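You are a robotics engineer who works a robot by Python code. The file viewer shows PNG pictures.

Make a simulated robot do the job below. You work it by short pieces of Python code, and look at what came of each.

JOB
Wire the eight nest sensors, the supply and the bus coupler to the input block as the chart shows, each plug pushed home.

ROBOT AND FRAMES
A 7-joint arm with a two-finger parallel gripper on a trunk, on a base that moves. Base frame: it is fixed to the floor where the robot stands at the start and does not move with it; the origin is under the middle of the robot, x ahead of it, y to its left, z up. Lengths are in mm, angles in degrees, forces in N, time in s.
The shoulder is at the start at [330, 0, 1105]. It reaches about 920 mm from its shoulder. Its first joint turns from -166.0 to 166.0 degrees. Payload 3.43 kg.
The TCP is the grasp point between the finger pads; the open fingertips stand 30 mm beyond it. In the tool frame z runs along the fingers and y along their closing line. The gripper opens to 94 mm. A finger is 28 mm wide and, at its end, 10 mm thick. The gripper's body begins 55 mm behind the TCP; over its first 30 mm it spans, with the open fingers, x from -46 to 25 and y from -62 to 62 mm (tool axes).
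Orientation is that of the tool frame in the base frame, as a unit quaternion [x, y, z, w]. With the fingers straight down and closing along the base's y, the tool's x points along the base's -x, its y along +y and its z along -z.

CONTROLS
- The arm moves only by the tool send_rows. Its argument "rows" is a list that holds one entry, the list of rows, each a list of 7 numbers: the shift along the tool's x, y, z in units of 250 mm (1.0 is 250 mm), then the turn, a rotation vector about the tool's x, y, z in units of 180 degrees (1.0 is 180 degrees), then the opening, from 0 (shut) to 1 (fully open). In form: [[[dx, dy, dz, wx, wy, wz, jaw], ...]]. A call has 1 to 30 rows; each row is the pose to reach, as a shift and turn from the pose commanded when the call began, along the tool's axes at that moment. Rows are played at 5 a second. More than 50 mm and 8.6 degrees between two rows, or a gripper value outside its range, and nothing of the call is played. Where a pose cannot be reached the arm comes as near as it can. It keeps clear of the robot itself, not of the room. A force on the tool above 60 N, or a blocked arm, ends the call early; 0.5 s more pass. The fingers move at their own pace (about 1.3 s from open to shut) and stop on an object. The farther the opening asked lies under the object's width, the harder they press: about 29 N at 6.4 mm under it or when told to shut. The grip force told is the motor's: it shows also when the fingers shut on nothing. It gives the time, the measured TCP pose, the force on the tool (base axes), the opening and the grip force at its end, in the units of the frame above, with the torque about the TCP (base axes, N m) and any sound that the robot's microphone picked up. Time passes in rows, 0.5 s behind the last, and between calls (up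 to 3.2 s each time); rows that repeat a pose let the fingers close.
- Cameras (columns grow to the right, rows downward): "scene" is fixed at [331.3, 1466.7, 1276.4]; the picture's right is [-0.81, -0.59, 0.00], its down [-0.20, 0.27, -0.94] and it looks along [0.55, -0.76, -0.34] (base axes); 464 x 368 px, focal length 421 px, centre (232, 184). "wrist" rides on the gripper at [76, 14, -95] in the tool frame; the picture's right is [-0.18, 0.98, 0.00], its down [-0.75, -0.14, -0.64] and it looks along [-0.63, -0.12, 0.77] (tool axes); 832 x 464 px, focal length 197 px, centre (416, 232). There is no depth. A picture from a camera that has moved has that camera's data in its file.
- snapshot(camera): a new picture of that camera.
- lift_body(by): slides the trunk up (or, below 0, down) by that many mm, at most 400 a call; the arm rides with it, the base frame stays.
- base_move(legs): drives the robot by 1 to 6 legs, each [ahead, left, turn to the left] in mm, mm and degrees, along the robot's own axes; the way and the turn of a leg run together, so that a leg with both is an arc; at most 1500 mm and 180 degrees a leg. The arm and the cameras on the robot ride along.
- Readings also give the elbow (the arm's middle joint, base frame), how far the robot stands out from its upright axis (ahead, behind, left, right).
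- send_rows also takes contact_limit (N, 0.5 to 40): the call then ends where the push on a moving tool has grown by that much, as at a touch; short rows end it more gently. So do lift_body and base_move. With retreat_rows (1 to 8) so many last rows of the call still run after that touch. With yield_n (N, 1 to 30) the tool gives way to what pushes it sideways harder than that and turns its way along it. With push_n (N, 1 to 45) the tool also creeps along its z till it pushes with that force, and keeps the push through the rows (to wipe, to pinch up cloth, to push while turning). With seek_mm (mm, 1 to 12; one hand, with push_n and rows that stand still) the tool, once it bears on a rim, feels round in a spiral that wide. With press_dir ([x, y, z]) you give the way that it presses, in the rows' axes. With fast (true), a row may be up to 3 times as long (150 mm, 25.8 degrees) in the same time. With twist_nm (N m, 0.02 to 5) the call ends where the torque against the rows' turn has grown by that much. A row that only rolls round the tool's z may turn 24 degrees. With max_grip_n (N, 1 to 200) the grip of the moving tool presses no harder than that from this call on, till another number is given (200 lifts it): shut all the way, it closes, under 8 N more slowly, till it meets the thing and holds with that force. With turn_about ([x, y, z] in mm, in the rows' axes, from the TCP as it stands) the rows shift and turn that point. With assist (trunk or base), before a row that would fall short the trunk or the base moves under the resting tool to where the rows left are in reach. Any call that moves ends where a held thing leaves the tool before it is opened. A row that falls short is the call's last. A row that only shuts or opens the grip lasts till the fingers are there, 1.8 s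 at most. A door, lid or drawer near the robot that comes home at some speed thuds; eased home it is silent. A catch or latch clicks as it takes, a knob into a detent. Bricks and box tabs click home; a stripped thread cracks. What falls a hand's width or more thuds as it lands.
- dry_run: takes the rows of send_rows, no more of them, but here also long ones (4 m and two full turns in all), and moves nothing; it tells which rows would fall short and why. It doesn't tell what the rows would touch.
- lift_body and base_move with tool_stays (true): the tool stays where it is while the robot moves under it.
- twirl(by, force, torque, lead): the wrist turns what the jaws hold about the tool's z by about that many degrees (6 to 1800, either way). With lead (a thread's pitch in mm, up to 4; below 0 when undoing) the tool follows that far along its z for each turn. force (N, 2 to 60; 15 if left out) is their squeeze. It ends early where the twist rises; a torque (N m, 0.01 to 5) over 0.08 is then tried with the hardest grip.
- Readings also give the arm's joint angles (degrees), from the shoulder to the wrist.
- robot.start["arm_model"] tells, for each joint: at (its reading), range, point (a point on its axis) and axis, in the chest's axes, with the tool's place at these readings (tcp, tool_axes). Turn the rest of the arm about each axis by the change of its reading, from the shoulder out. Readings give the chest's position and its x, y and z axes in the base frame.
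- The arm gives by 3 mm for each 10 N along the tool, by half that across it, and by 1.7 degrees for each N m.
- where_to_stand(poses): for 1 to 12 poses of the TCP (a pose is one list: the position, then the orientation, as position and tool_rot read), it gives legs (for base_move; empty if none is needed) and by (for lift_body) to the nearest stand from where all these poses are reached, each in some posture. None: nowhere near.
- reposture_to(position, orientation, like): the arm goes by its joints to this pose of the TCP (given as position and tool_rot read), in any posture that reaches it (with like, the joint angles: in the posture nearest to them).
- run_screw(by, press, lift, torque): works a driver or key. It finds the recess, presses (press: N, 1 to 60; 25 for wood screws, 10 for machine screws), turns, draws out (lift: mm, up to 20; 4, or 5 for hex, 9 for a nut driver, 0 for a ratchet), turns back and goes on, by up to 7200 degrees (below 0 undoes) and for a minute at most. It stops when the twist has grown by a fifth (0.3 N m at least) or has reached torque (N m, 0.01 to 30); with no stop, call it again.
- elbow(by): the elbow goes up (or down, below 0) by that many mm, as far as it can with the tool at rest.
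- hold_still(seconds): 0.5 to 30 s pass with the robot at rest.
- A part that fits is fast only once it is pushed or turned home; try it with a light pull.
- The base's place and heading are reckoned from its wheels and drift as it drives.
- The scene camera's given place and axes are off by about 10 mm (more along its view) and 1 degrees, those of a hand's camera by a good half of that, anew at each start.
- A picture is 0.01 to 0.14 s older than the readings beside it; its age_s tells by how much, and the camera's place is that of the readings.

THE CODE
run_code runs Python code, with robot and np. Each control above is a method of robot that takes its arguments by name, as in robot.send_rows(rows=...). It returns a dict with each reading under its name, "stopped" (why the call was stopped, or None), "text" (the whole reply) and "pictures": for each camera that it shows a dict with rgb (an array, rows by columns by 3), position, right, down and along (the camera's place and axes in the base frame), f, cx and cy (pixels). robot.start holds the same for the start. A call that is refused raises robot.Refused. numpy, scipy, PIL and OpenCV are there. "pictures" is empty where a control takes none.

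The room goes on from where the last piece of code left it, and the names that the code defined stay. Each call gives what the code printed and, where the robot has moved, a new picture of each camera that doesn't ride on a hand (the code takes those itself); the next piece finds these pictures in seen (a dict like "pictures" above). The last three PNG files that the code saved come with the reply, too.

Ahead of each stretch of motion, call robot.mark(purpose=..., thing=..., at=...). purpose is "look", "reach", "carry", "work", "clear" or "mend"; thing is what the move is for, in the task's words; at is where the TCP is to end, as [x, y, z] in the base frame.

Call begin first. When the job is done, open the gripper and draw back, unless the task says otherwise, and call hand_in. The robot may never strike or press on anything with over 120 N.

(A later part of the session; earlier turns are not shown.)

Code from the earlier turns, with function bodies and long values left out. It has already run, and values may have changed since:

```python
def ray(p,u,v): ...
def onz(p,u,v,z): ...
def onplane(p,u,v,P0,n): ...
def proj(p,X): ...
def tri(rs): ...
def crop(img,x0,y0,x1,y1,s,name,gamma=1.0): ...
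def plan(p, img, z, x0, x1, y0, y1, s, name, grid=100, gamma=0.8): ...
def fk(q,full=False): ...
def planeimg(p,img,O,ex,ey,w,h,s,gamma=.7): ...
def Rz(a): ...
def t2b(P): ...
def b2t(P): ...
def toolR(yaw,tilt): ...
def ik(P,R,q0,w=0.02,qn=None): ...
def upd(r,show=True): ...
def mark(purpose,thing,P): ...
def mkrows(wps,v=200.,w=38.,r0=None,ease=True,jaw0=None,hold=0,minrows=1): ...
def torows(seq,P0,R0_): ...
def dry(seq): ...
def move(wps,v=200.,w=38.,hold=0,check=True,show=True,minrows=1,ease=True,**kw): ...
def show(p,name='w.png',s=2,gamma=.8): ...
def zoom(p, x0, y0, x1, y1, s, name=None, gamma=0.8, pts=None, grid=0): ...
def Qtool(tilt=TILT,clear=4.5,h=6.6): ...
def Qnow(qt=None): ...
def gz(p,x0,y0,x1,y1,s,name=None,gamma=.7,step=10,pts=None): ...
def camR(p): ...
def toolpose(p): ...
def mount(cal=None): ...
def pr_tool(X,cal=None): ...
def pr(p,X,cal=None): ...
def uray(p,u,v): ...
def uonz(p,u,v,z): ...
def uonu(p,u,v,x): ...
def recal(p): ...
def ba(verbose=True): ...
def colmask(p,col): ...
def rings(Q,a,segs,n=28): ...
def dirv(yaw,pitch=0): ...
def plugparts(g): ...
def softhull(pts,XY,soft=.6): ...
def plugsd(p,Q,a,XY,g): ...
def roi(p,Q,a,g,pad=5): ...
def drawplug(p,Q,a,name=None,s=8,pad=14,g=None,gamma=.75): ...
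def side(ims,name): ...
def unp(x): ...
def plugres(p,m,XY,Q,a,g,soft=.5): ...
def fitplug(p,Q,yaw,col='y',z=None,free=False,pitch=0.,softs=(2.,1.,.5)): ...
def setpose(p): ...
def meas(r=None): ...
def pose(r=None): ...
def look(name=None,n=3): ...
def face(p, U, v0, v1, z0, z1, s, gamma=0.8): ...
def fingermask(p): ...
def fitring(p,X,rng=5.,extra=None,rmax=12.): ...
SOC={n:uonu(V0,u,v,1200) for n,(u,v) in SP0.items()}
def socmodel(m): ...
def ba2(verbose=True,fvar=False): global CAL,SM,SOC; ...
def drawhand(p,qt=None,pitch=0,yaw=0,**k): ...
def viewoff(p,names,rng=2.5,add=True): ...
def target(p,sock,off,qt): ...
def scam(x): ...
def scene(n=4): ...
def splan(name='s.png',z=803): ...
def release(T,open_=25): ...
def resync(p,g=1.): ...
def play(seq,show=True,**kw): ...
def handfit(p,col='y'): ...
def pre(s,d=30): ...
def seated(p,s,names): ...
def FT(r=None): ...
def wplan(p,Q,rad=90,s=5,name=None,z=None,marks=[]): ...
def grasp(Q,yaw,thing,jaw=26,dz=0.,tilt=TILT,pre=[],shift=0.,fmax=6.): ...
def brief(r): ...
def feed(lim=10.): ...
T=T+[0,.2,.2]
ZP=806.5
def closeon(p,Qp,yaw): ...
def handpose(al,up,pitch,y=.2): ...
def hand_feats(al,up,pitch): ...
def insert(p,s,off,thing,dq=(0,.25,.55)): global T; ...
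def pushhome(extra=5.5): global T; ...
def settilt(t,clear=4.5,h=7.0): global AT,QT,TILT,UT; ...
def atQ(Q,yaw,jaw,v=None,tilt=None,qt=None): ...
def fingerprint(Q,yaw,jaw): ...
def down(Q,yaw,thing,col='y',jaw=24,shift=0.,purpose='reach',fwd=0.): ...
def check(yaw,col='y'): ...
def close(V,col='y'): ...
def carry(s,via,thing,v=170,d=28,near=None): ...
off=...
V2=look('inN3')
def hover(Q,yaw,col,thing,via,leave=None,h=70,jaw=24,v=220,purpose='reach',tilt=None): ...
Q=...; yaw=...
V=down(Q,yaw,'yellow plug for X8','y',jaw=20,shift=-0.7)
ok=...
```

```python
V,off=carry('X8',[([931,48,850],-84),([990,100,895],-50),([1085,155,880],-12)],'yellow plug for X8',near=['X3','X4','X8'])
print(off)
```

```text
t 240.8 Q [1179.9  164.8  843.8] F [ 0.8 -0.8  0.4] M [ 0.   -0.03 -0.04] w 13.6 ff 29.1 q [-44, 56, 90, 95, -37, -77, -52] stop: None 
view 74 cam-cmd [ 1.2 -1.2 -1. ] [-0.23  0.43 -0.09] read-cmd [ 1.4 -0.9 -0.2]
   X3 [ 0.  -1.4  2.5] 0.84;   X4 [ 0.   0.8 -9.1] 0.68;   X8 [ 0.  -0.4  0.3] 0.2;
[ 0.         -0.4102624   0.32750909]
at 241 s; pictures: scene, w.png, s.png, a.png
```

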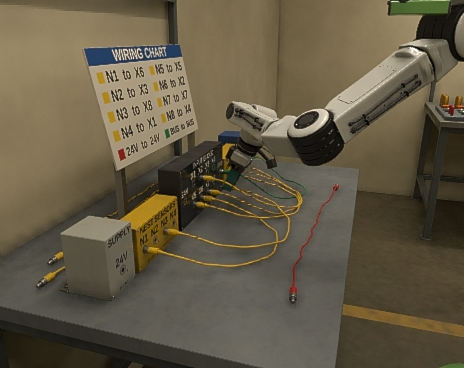

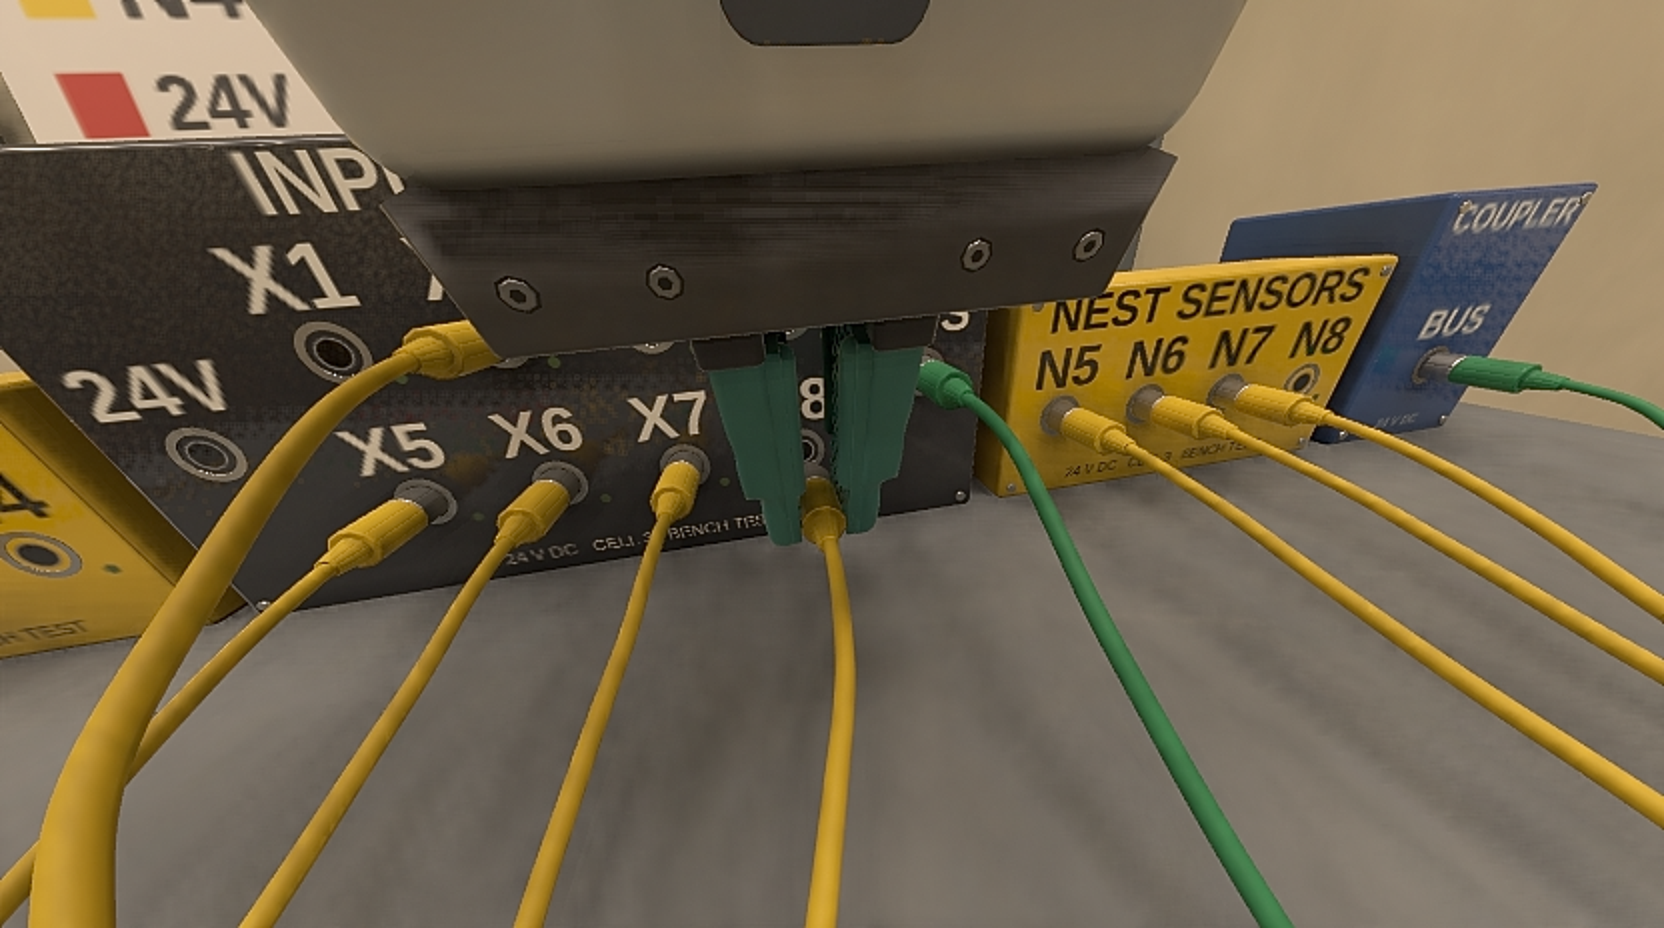

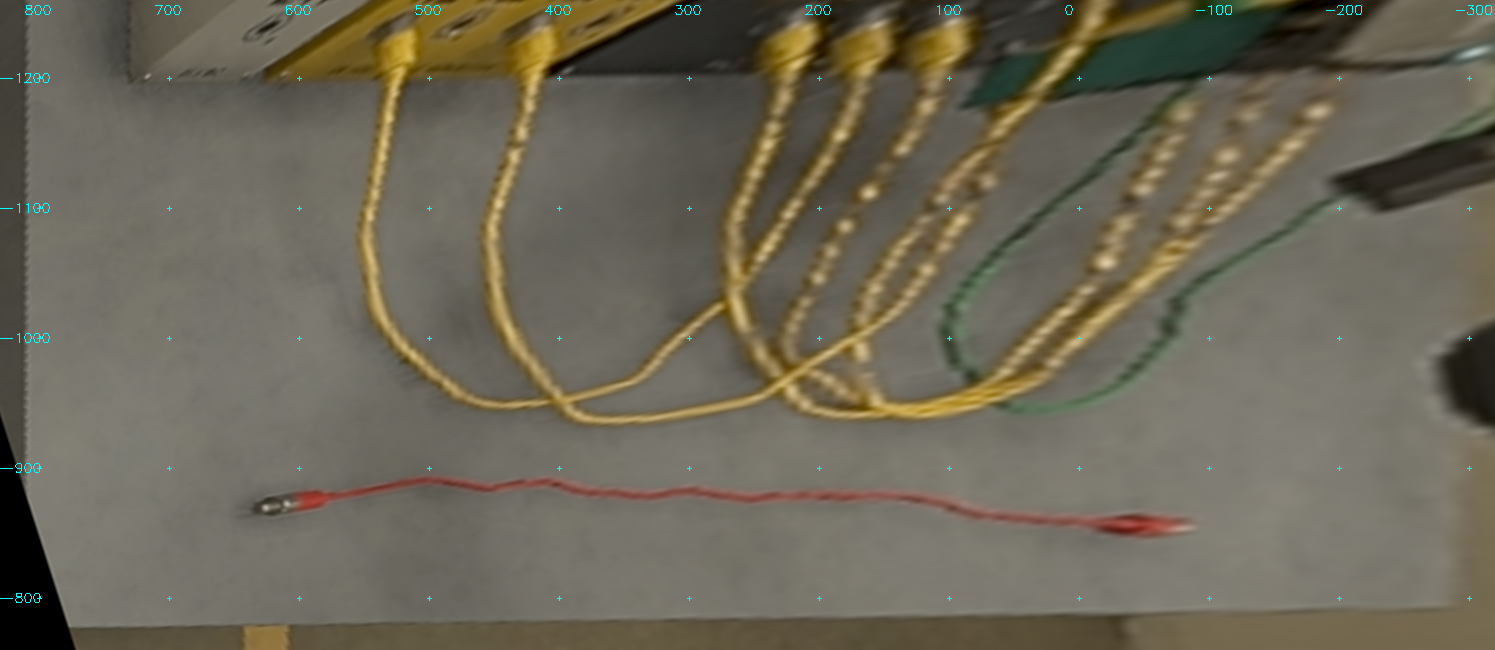

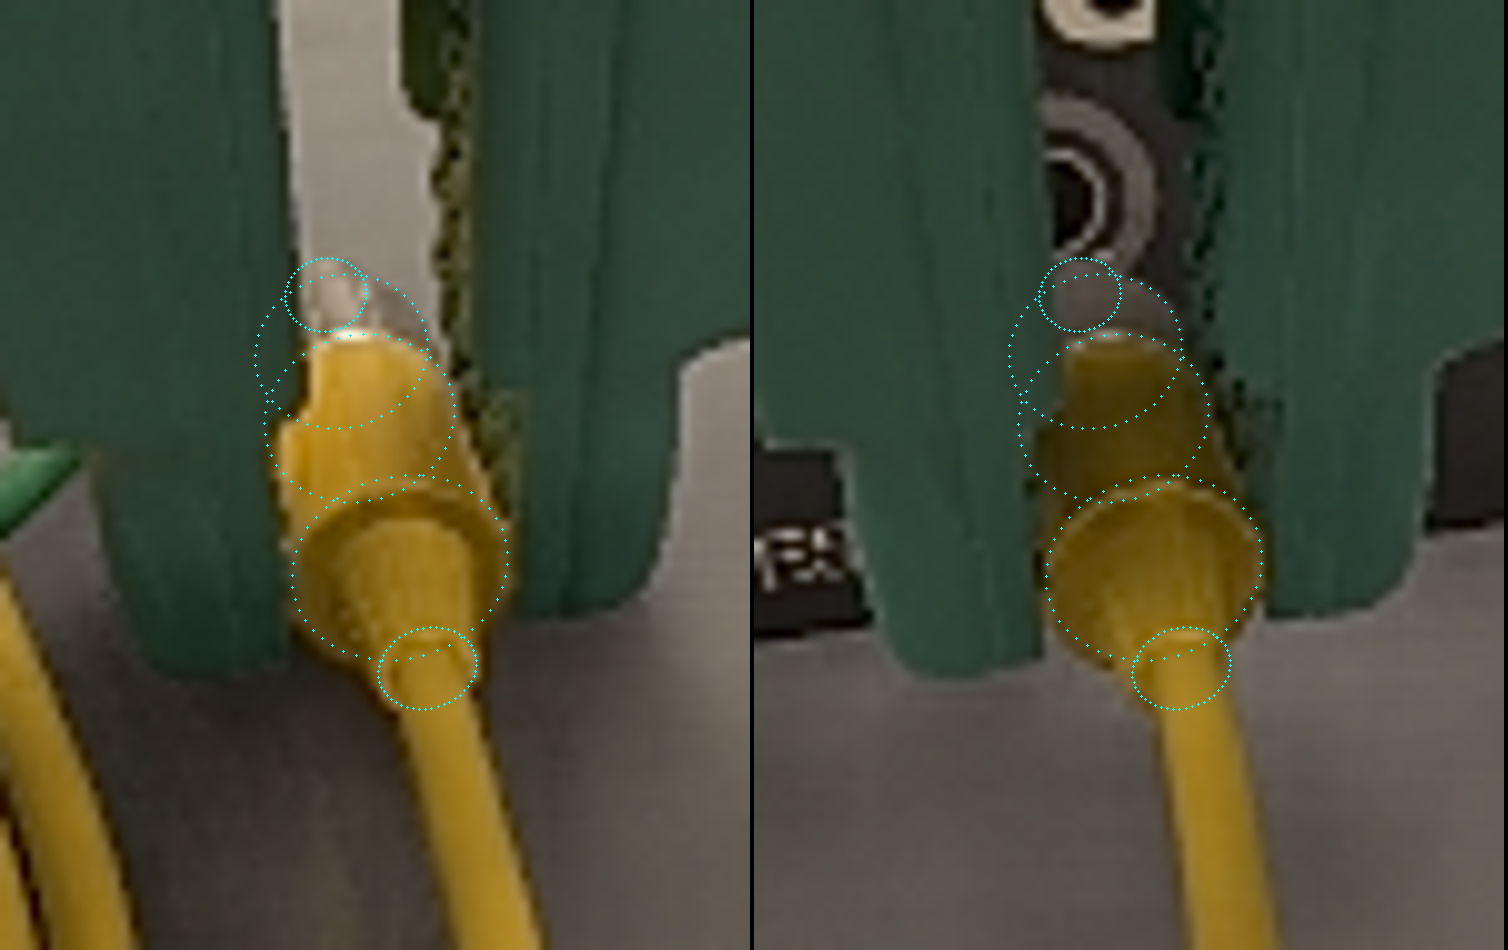

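```python
o2=viewoff(V,['X1','I24','N8','X8']);print(o2)
ok=insert(V,'X8',off,'yellow plug into X8',dq=(0,.2,.35));print(ok)
V2=look('inX8');show(V2);splan()
try: seated(V2,'X8',['X1','I24','N8'])
except Exception as e: print(e)
```

```text
X1 [ 0.  -1.3 -0. ] 0.17;   I24 [ 0.  -1.6  0.2] 0.16;   N8 [ 0.   1.5 -0.2] 0.29;   X8 [ 0.  -0.4  0.3] 0.2;
[ 0.         -0.8315006   0.12108019]
T [1206.3  166.5  844.9]
t 243.3 Q [1202.8  166.7  844.7] F [-1.7  0.8  0.2] M [0.01 0.01 0.05] w 13.6 ff 28.6 q [-42, 57, 87, 90, -38, -76, -50] stop: stopped in row 8: the force on the tool chang 
depth -3.5
t 244.4 Q [1207.   166.8  844.1] F [-11.2   3.5   1.5] M [0.03 0.22 0.08] w 13.6 ff 28.7 q [-41, 57, 87, 89, -38, -76, -49] stop: None {'heard': 'snap'}
t 245.1 Q [1207.   166.9  844. ] F [ 3.3  0.8 -1.3] M [ 0.03 -0.02  0.1 ] w 13.6 ff 28.3 q [-41, 57, 87, 89, -38, -75, -50] stop: None {'mean force': [1.39, 2.26, -0.23]}
True
view 75 cam-cmd [ 1.5  0.3 -0.4] [-0.08 -0.38  0.01] read-cmd [ 1.1  0.3 -1.1]
   X1 [0.  0.4 0.2] 0.31;   I24 [0.  2.7 2.9] 0.82;   N8 [0.  1.1 0.6] 0.31;
numpy/_core/fromnumeric.py:3860: RuntimeWarning: Mean of empty slice.
  return _methods._mean(a, axis=axis, dtype=dtype,
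numpy/_core/_methods.py:144: RuntimeWarning: invalid value encountered in scalar divide
  ret = ret.dtype.type(ret / rcount)
seat offset along,left,up [nan nan nan]
at 245 s; pictures: scene, w.png, s.png
```

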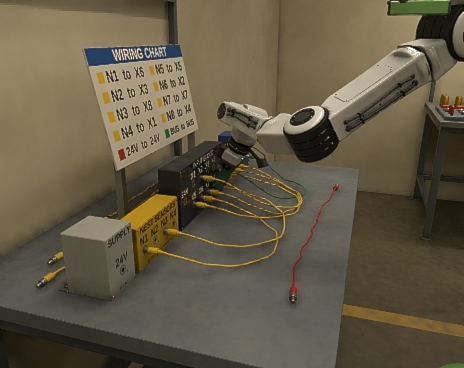

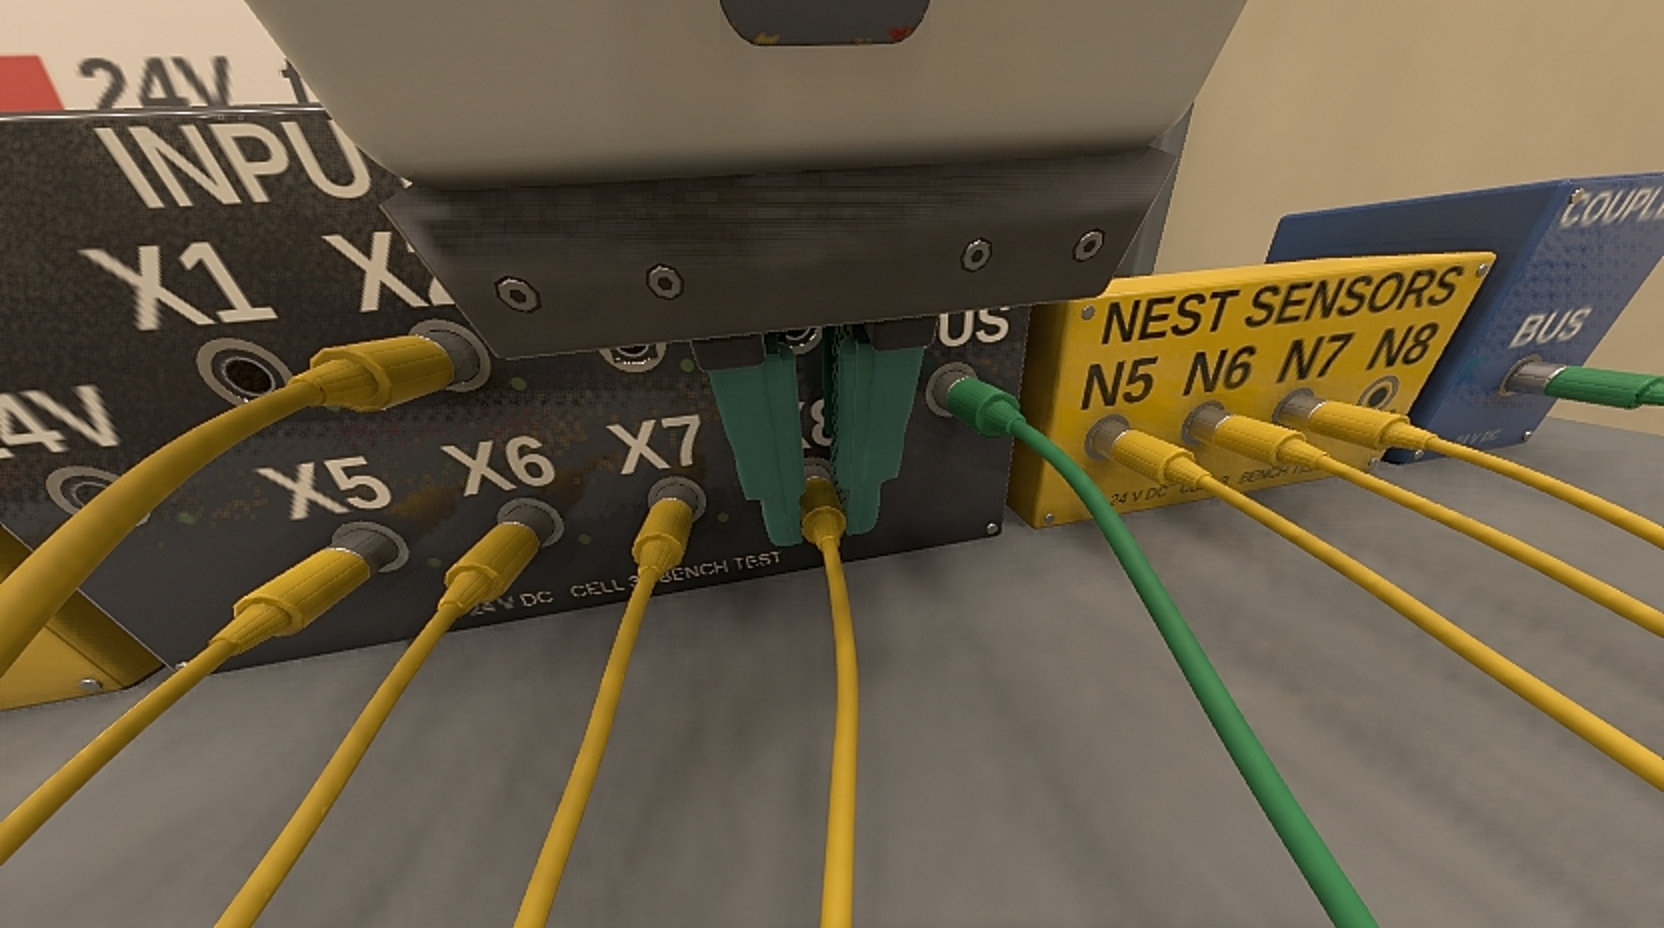

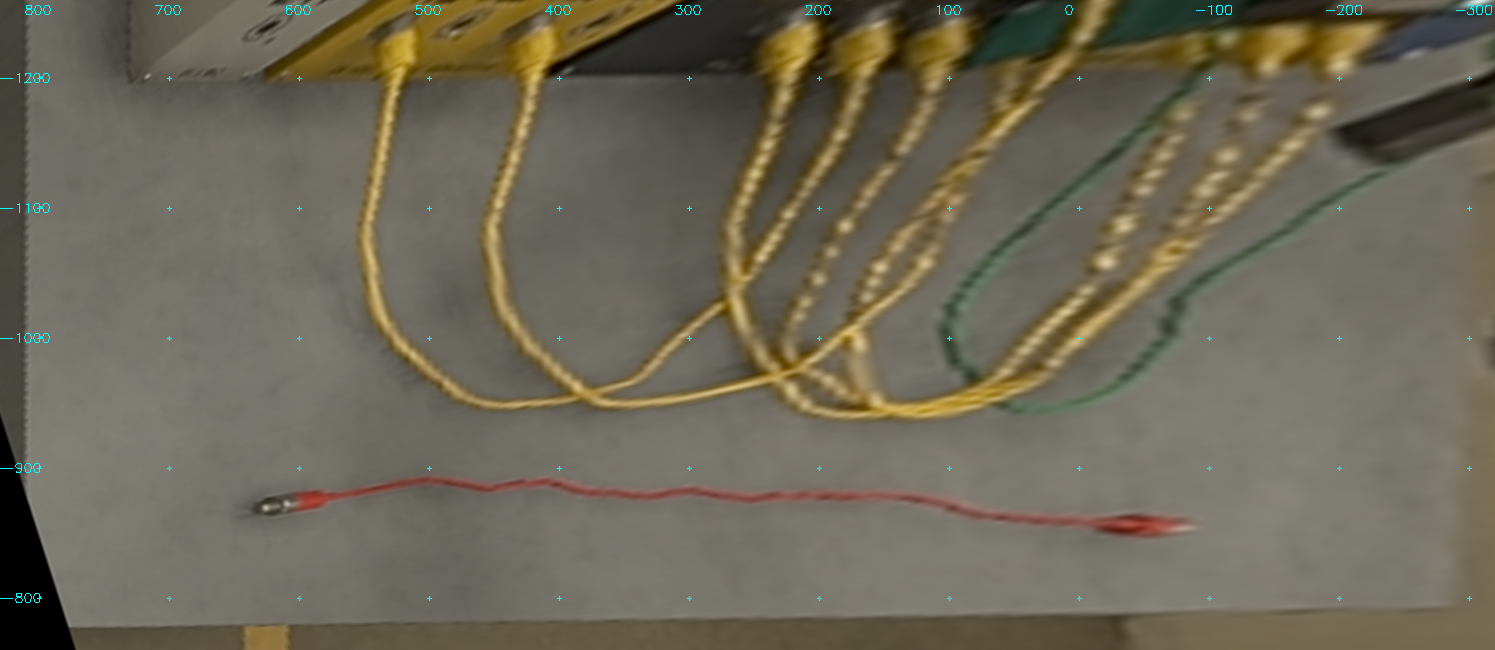

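```python
V,Q,yaw=hover(np.array([871,617,ZP]),99,'r','red plug for the supply',via=[([1110,175,930],5),([985,380,945],48)],leave='plug in X8',jaw=24,tilt=20)
```

```text
t 245.9 Q [1208.2  165.1  844.1] F [-0.  -0.1  0.6] M [0.01 0.01 0.02] w 24.6 ff 0.0 q [-41, 57, 87, 89, -38, -75, -50] stop: None 
t 250.1 Q [871.8 607.9 874. ] F [0.3 0.4 0.2] M [-0.01 -0.01  0.02] w 26.6 ff 0.2 q [-106, 67, 101, 112, -46, -94, -106] stop: None 
view 76 cam-cmd [-1.8 -1.1 -1.8] [-0.47  0.1   0.12] read-cmd [-0.8  0.9 -2.3]
plug [870.9 616.4 806.5] yaw 99.3 pitch 0.0 rms 0.067
at 250 s; pictures: scene, w.png, s.png, a.png
```

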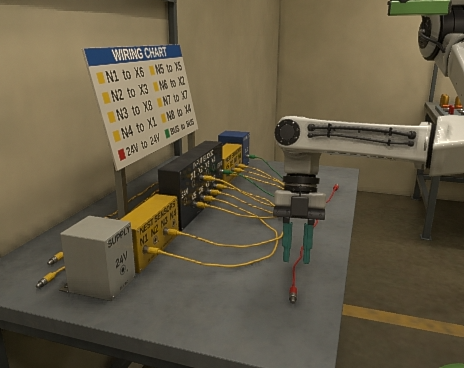

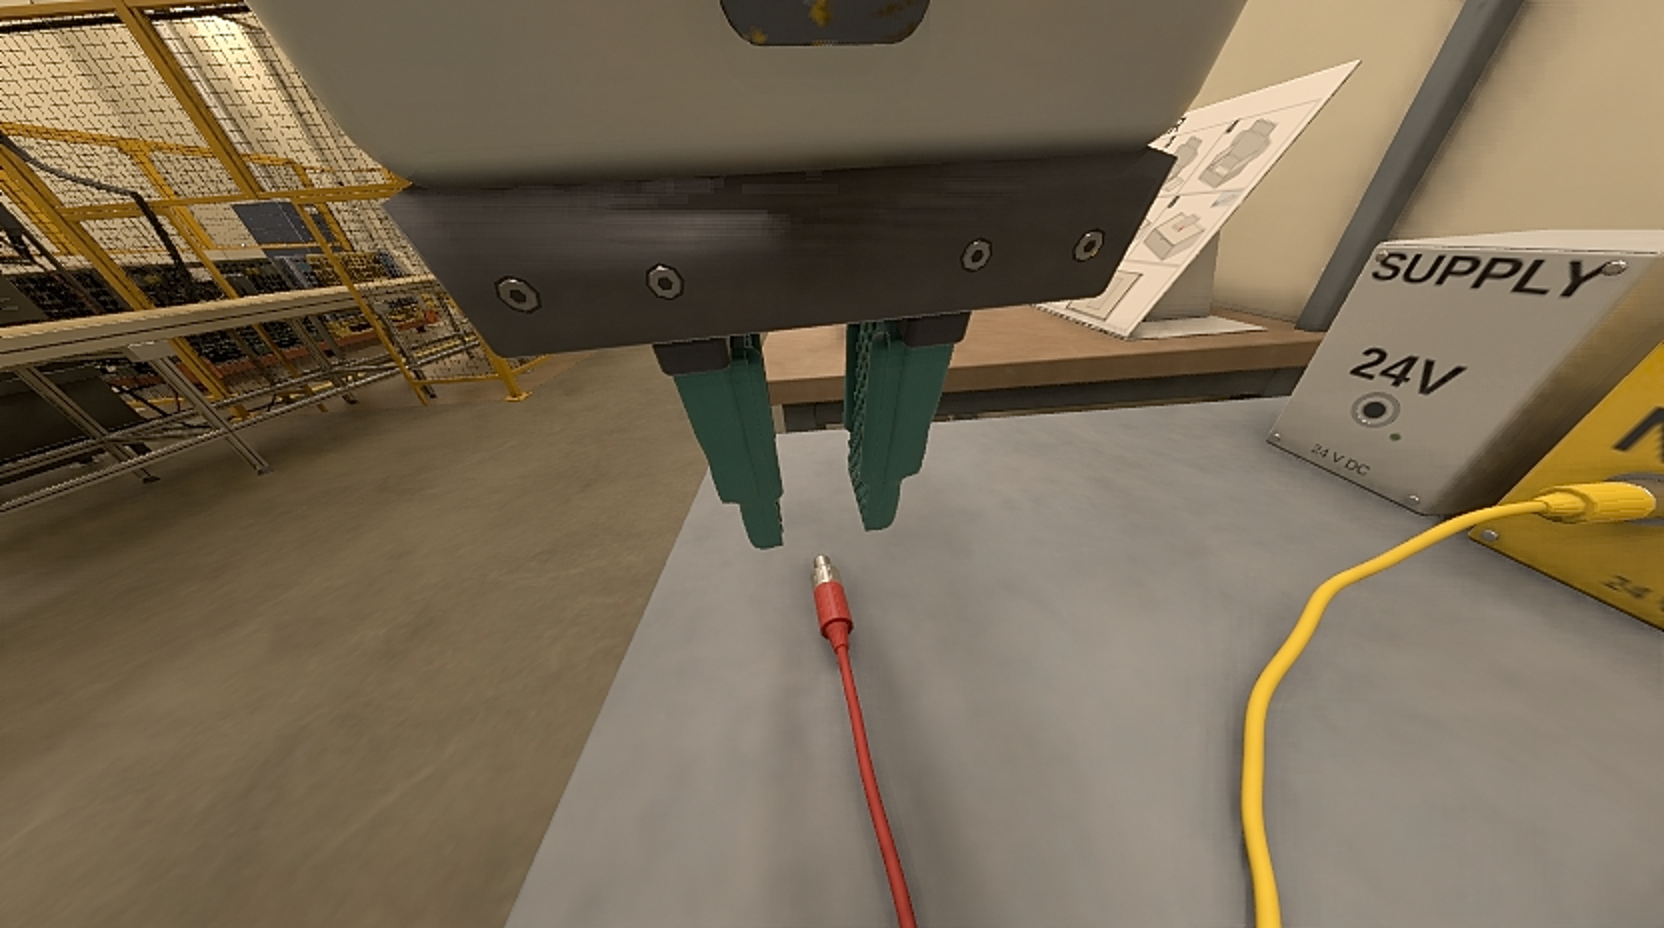

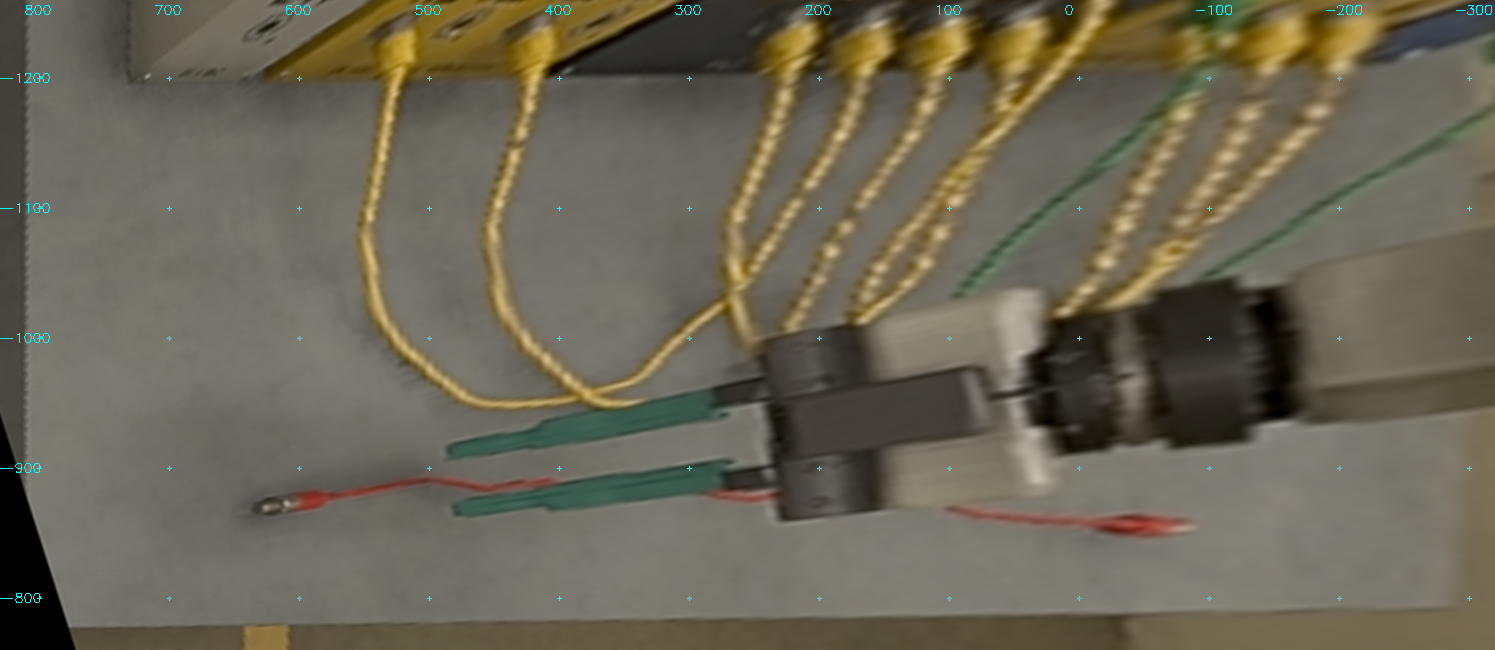

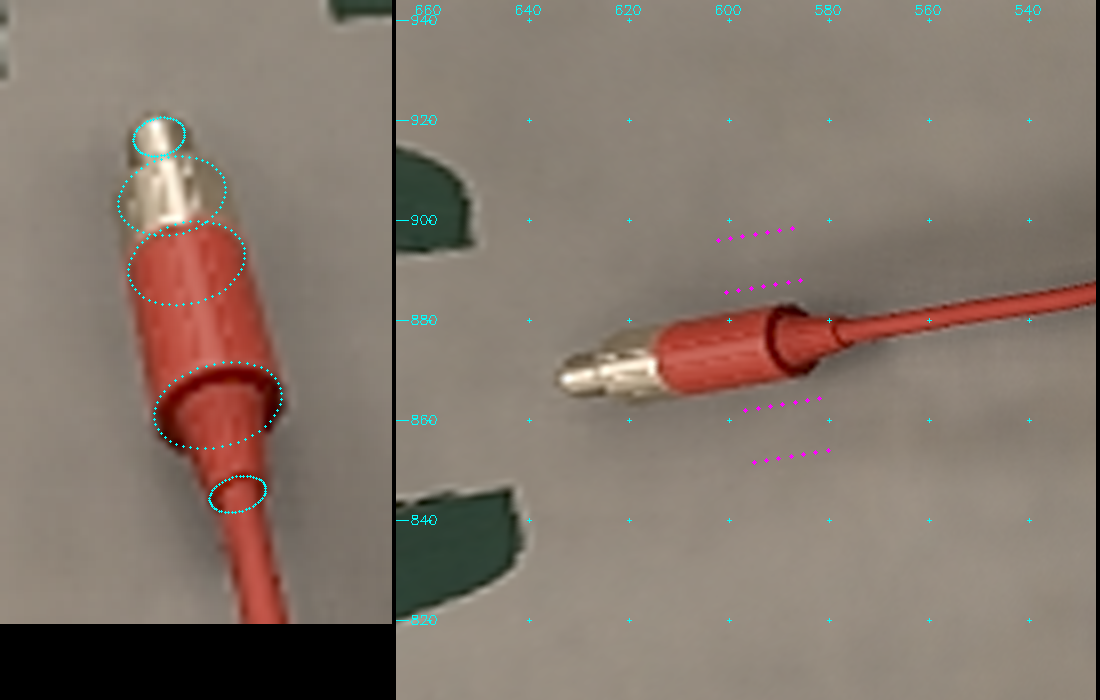

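```python
V=down(Q,yaw,'red plug for the supply','r',jaw=24)
ok=False
if V['fit'][2]<7: ok,Wg=close(V,'r');print(ok)
print(SOC['SUP'],SOC['I24'])
```

```text
t 252.0 Q [871.5 615.2 807.5] F [-0.8 -0.9  3.6] M [0.01 0.04 0.01] w 23.2 ff 0.0 q [-106, 63, 106, 104, -40, -88, -105] stop: None {'mean force': [0.05, 0.35, 4.1]}
view 77 cam-cmd [ 0.6 -1.7  1.2] [ 0.12 -0.06 -0.15] read-cmd [ 0.5 -1.2  1.9]
plug [871.  615.6 806.8] yaw 99.0 pitch 0.0 rms 0.071
Fz 4.1  plug along 0.9 left 0.5 dyaw -0.2
t 253.5 Q [871.1 616.7 806.8] F [-1.6 -2.2  4. ] M [-0.08  0.08 -0.03] w 13.7 ff 29.1 q [-106, 63, 106, 104, -40, -88, -105] stop: None {'mean force': [-1.05, -2.28, 4.52]}
view 78 cam-cmd [ 0.2 -2.   2. ] [ 0.02  0.04 -0.1 ] read-cmd [ 0.8 -0.6  0.7]
True
[1196.98881365  684.27371141  844.22081166] [1202.64318606  379.66113857  874.2638582 ]
at 254 s; pictures: scene, g.png
```

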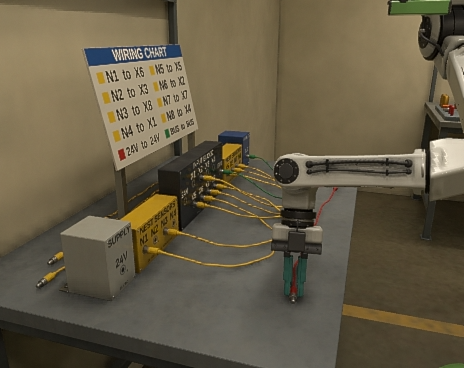

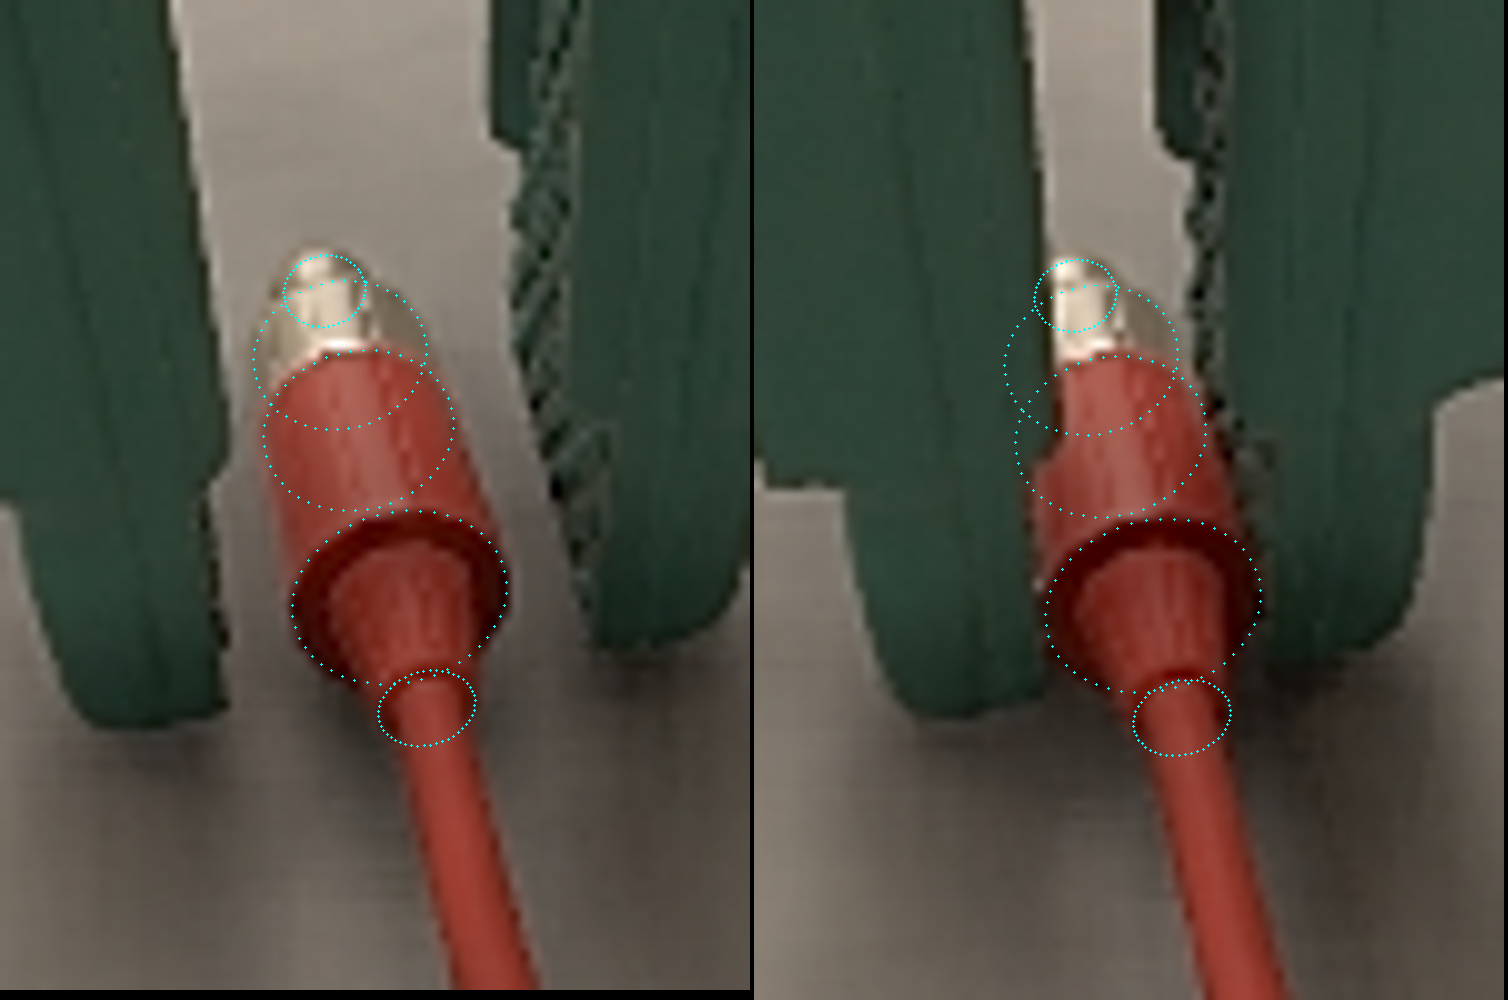

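```python
V,off=carry('SUP',[([868,635,845],98),([865,750,875],92),([885,850,885],76),([990,830,885],44),([1085,735,872],14)],'red plug for the supply',near=['SUP','N2','N4'])
print(off)
```

```text
t 258.3 Q [1170.8  684.2  845. ] F [ 0.1 -0.7 -0.5] M [0.04 0.01 0.01] w 13.8 ff 29.1 q [-70, 67, 86, 42, -82, -58, 30] stop: None 
view 79 cam-cmd [ 0.2 -0.4  1. ] [ 0.23 -0.34  0.26] read-cmd [1.7 0.2 0.6]
   SUP [0.  0.2 0.6] 0.06;   N2 [ 0.  -0.1  0.6] 0.03;   N4 [0.  0.3 0.7] 0.13;
[0.         0.15200901 0.6288929 ]
at 258 s; pictures: scene, w.png, s.png, a.png
```

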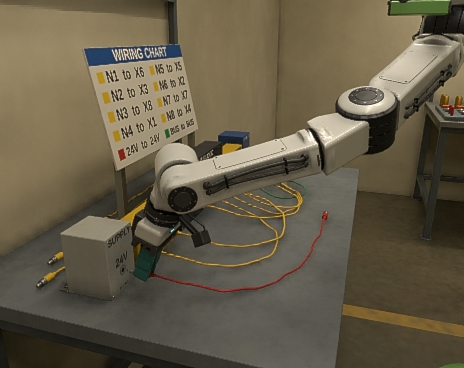

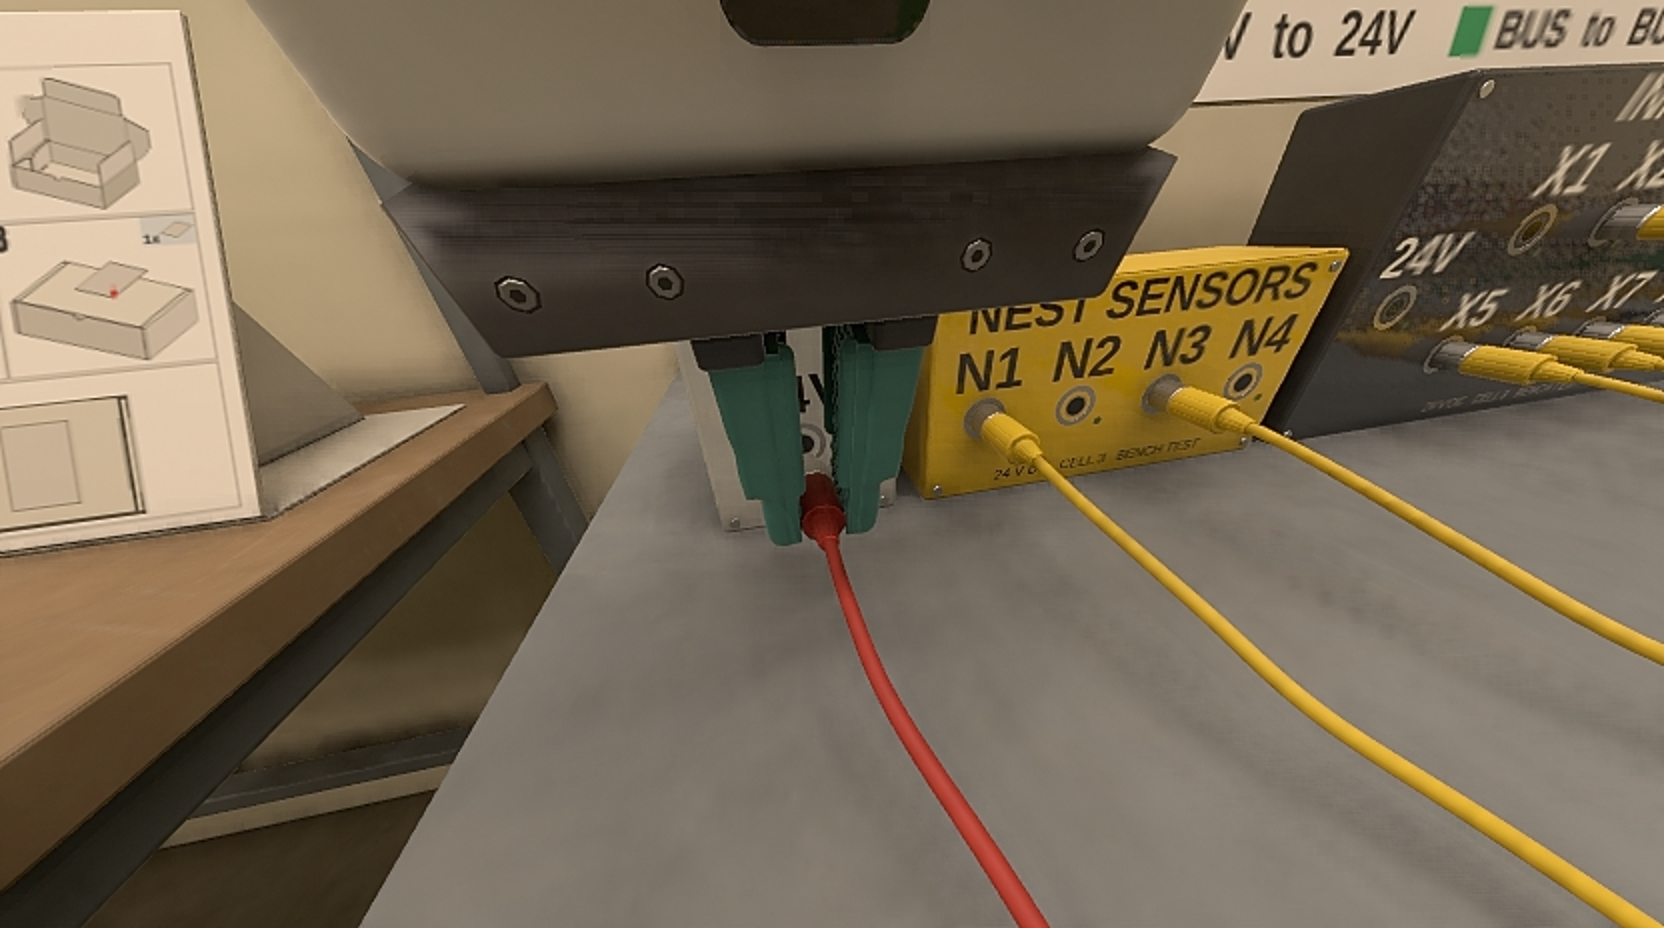

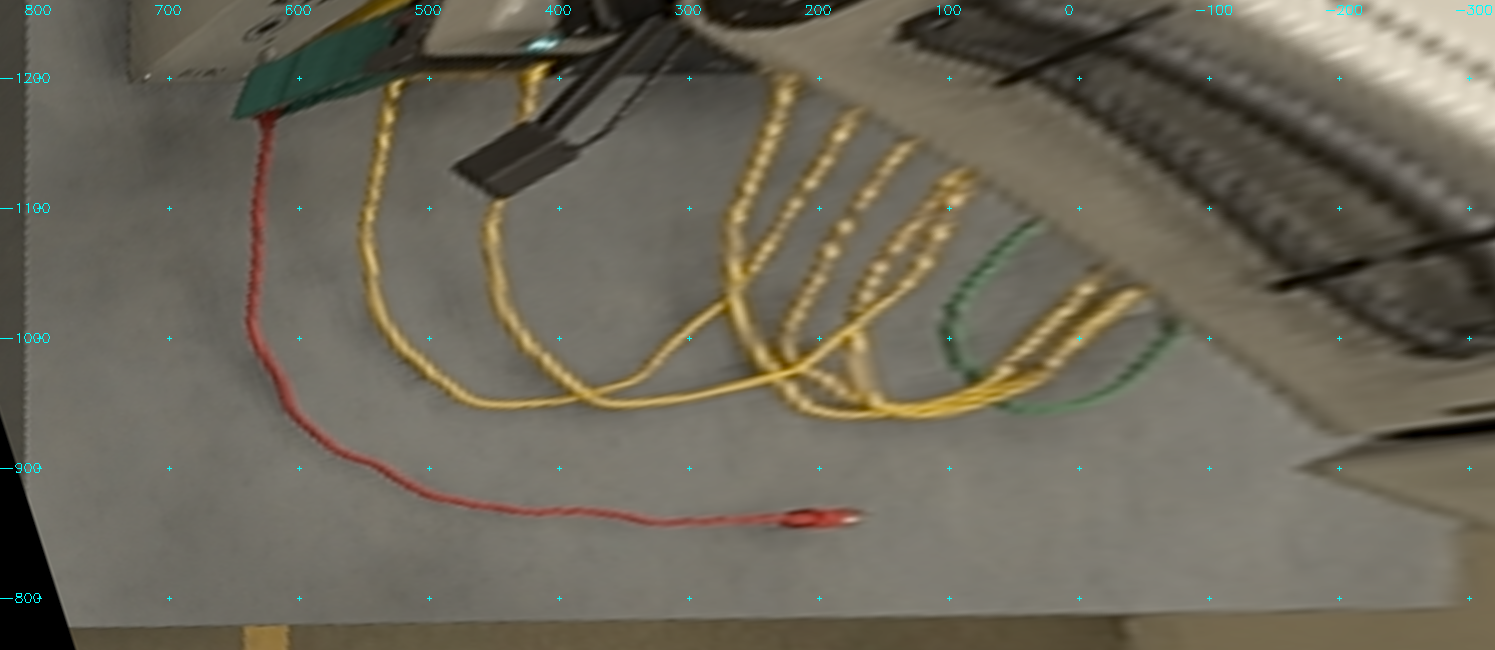

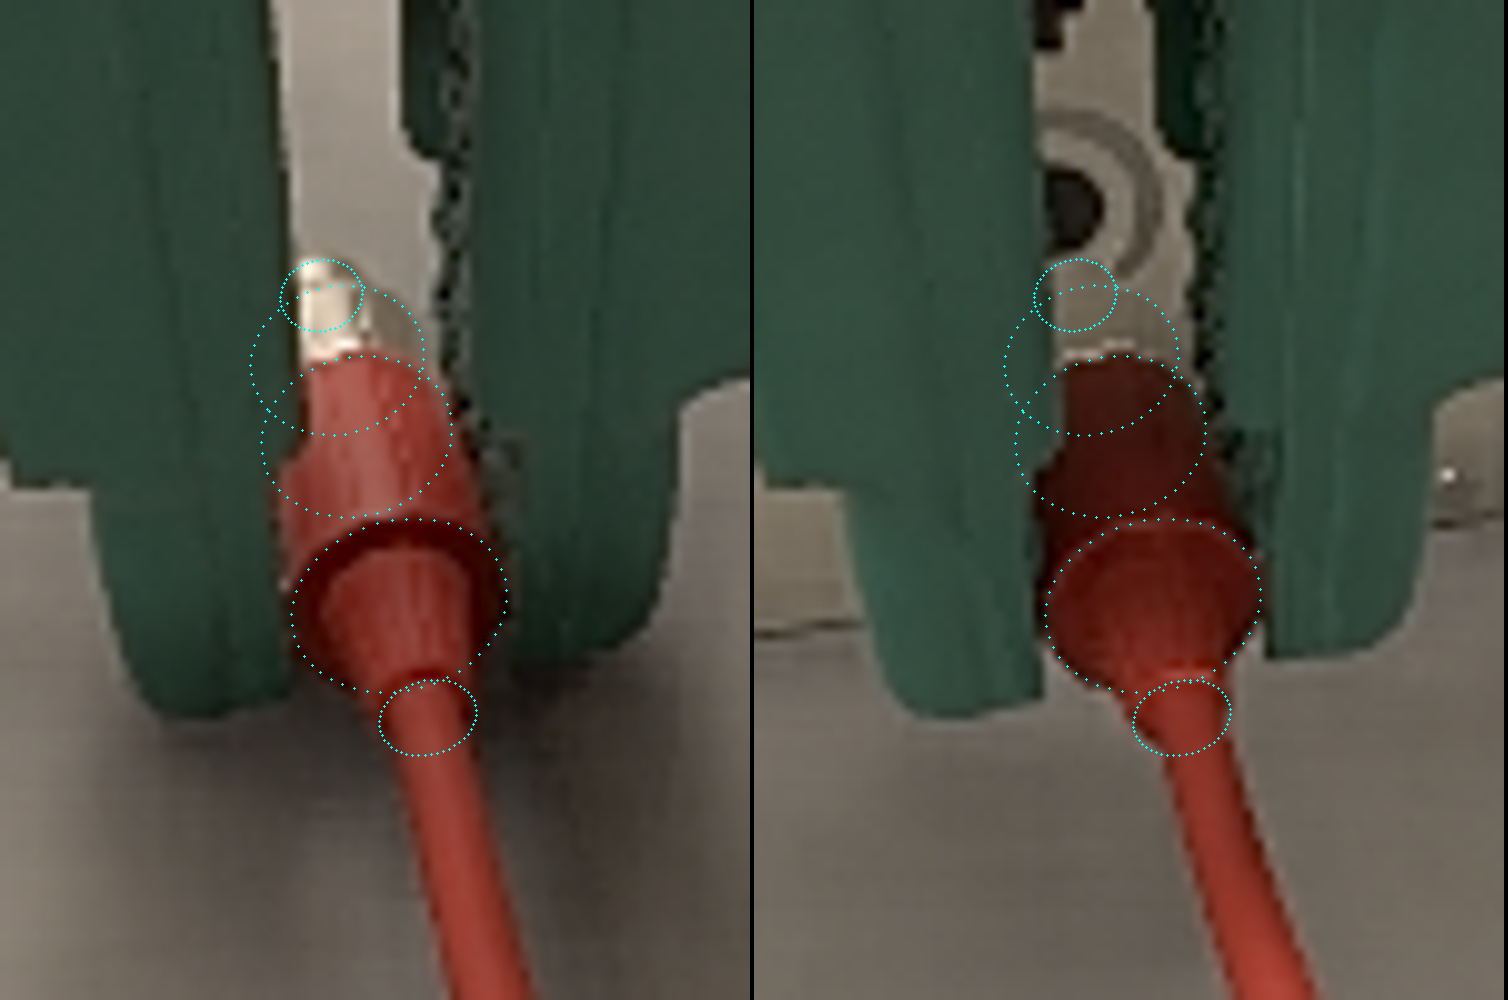

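```python
ok=insert(V,'SUP',off,'red plug into the supply',dq=(0,.2,.5));print(ok)
V2=look('inSUP');show(V2);splan();seated(V2,'SUP',['N2','N4'])
```

```text
T [1197.3  684.4  843.8]
t 260.7 Q [1192.7  684.5  845.4] F [-2.2 -0.6  1. ] M [-0.01  0.03  0.02] w 13.7 ff 29.6 q [-64, 68, 83, 32, -83, -58, 35] stop: stopped in row 8: the force on the tool chang 
depth -4.6
t 262.0 Q [1197.   685.3  844.7] F [-12.3  -2.4   1.9] M [-0.03  0.21 -0.03] w 13.7 ff 28.7 q [-62, 68, 82, 29, -84, -58, 36] stop: None {'heard': 'snap'}
t 262.7 Q [1197.   685.2  844.6] F [ 5.3  3.8 -3.4] M [0.09 0.   0.15] w 13.7 ff 28.8 q [-63, 67, 82, 31, -83, -58, 35] stop: None {'mean force': [2.53, 5.02, -2.99]}
True
view 80 cam-cmd [ 1.8 -0.6  0.3] [ 0.43 -0.06 -0.02] read-cmd [0.6 0.7 0.7]
   N2 [0.  1.4 1. ] 0.05;   N4 [0.  2.8 1.1] 0.12;
seat offset along,left,up [-1.1  2.5  1. ]
at 263 s; pictures: scene, w.png, s.png
```

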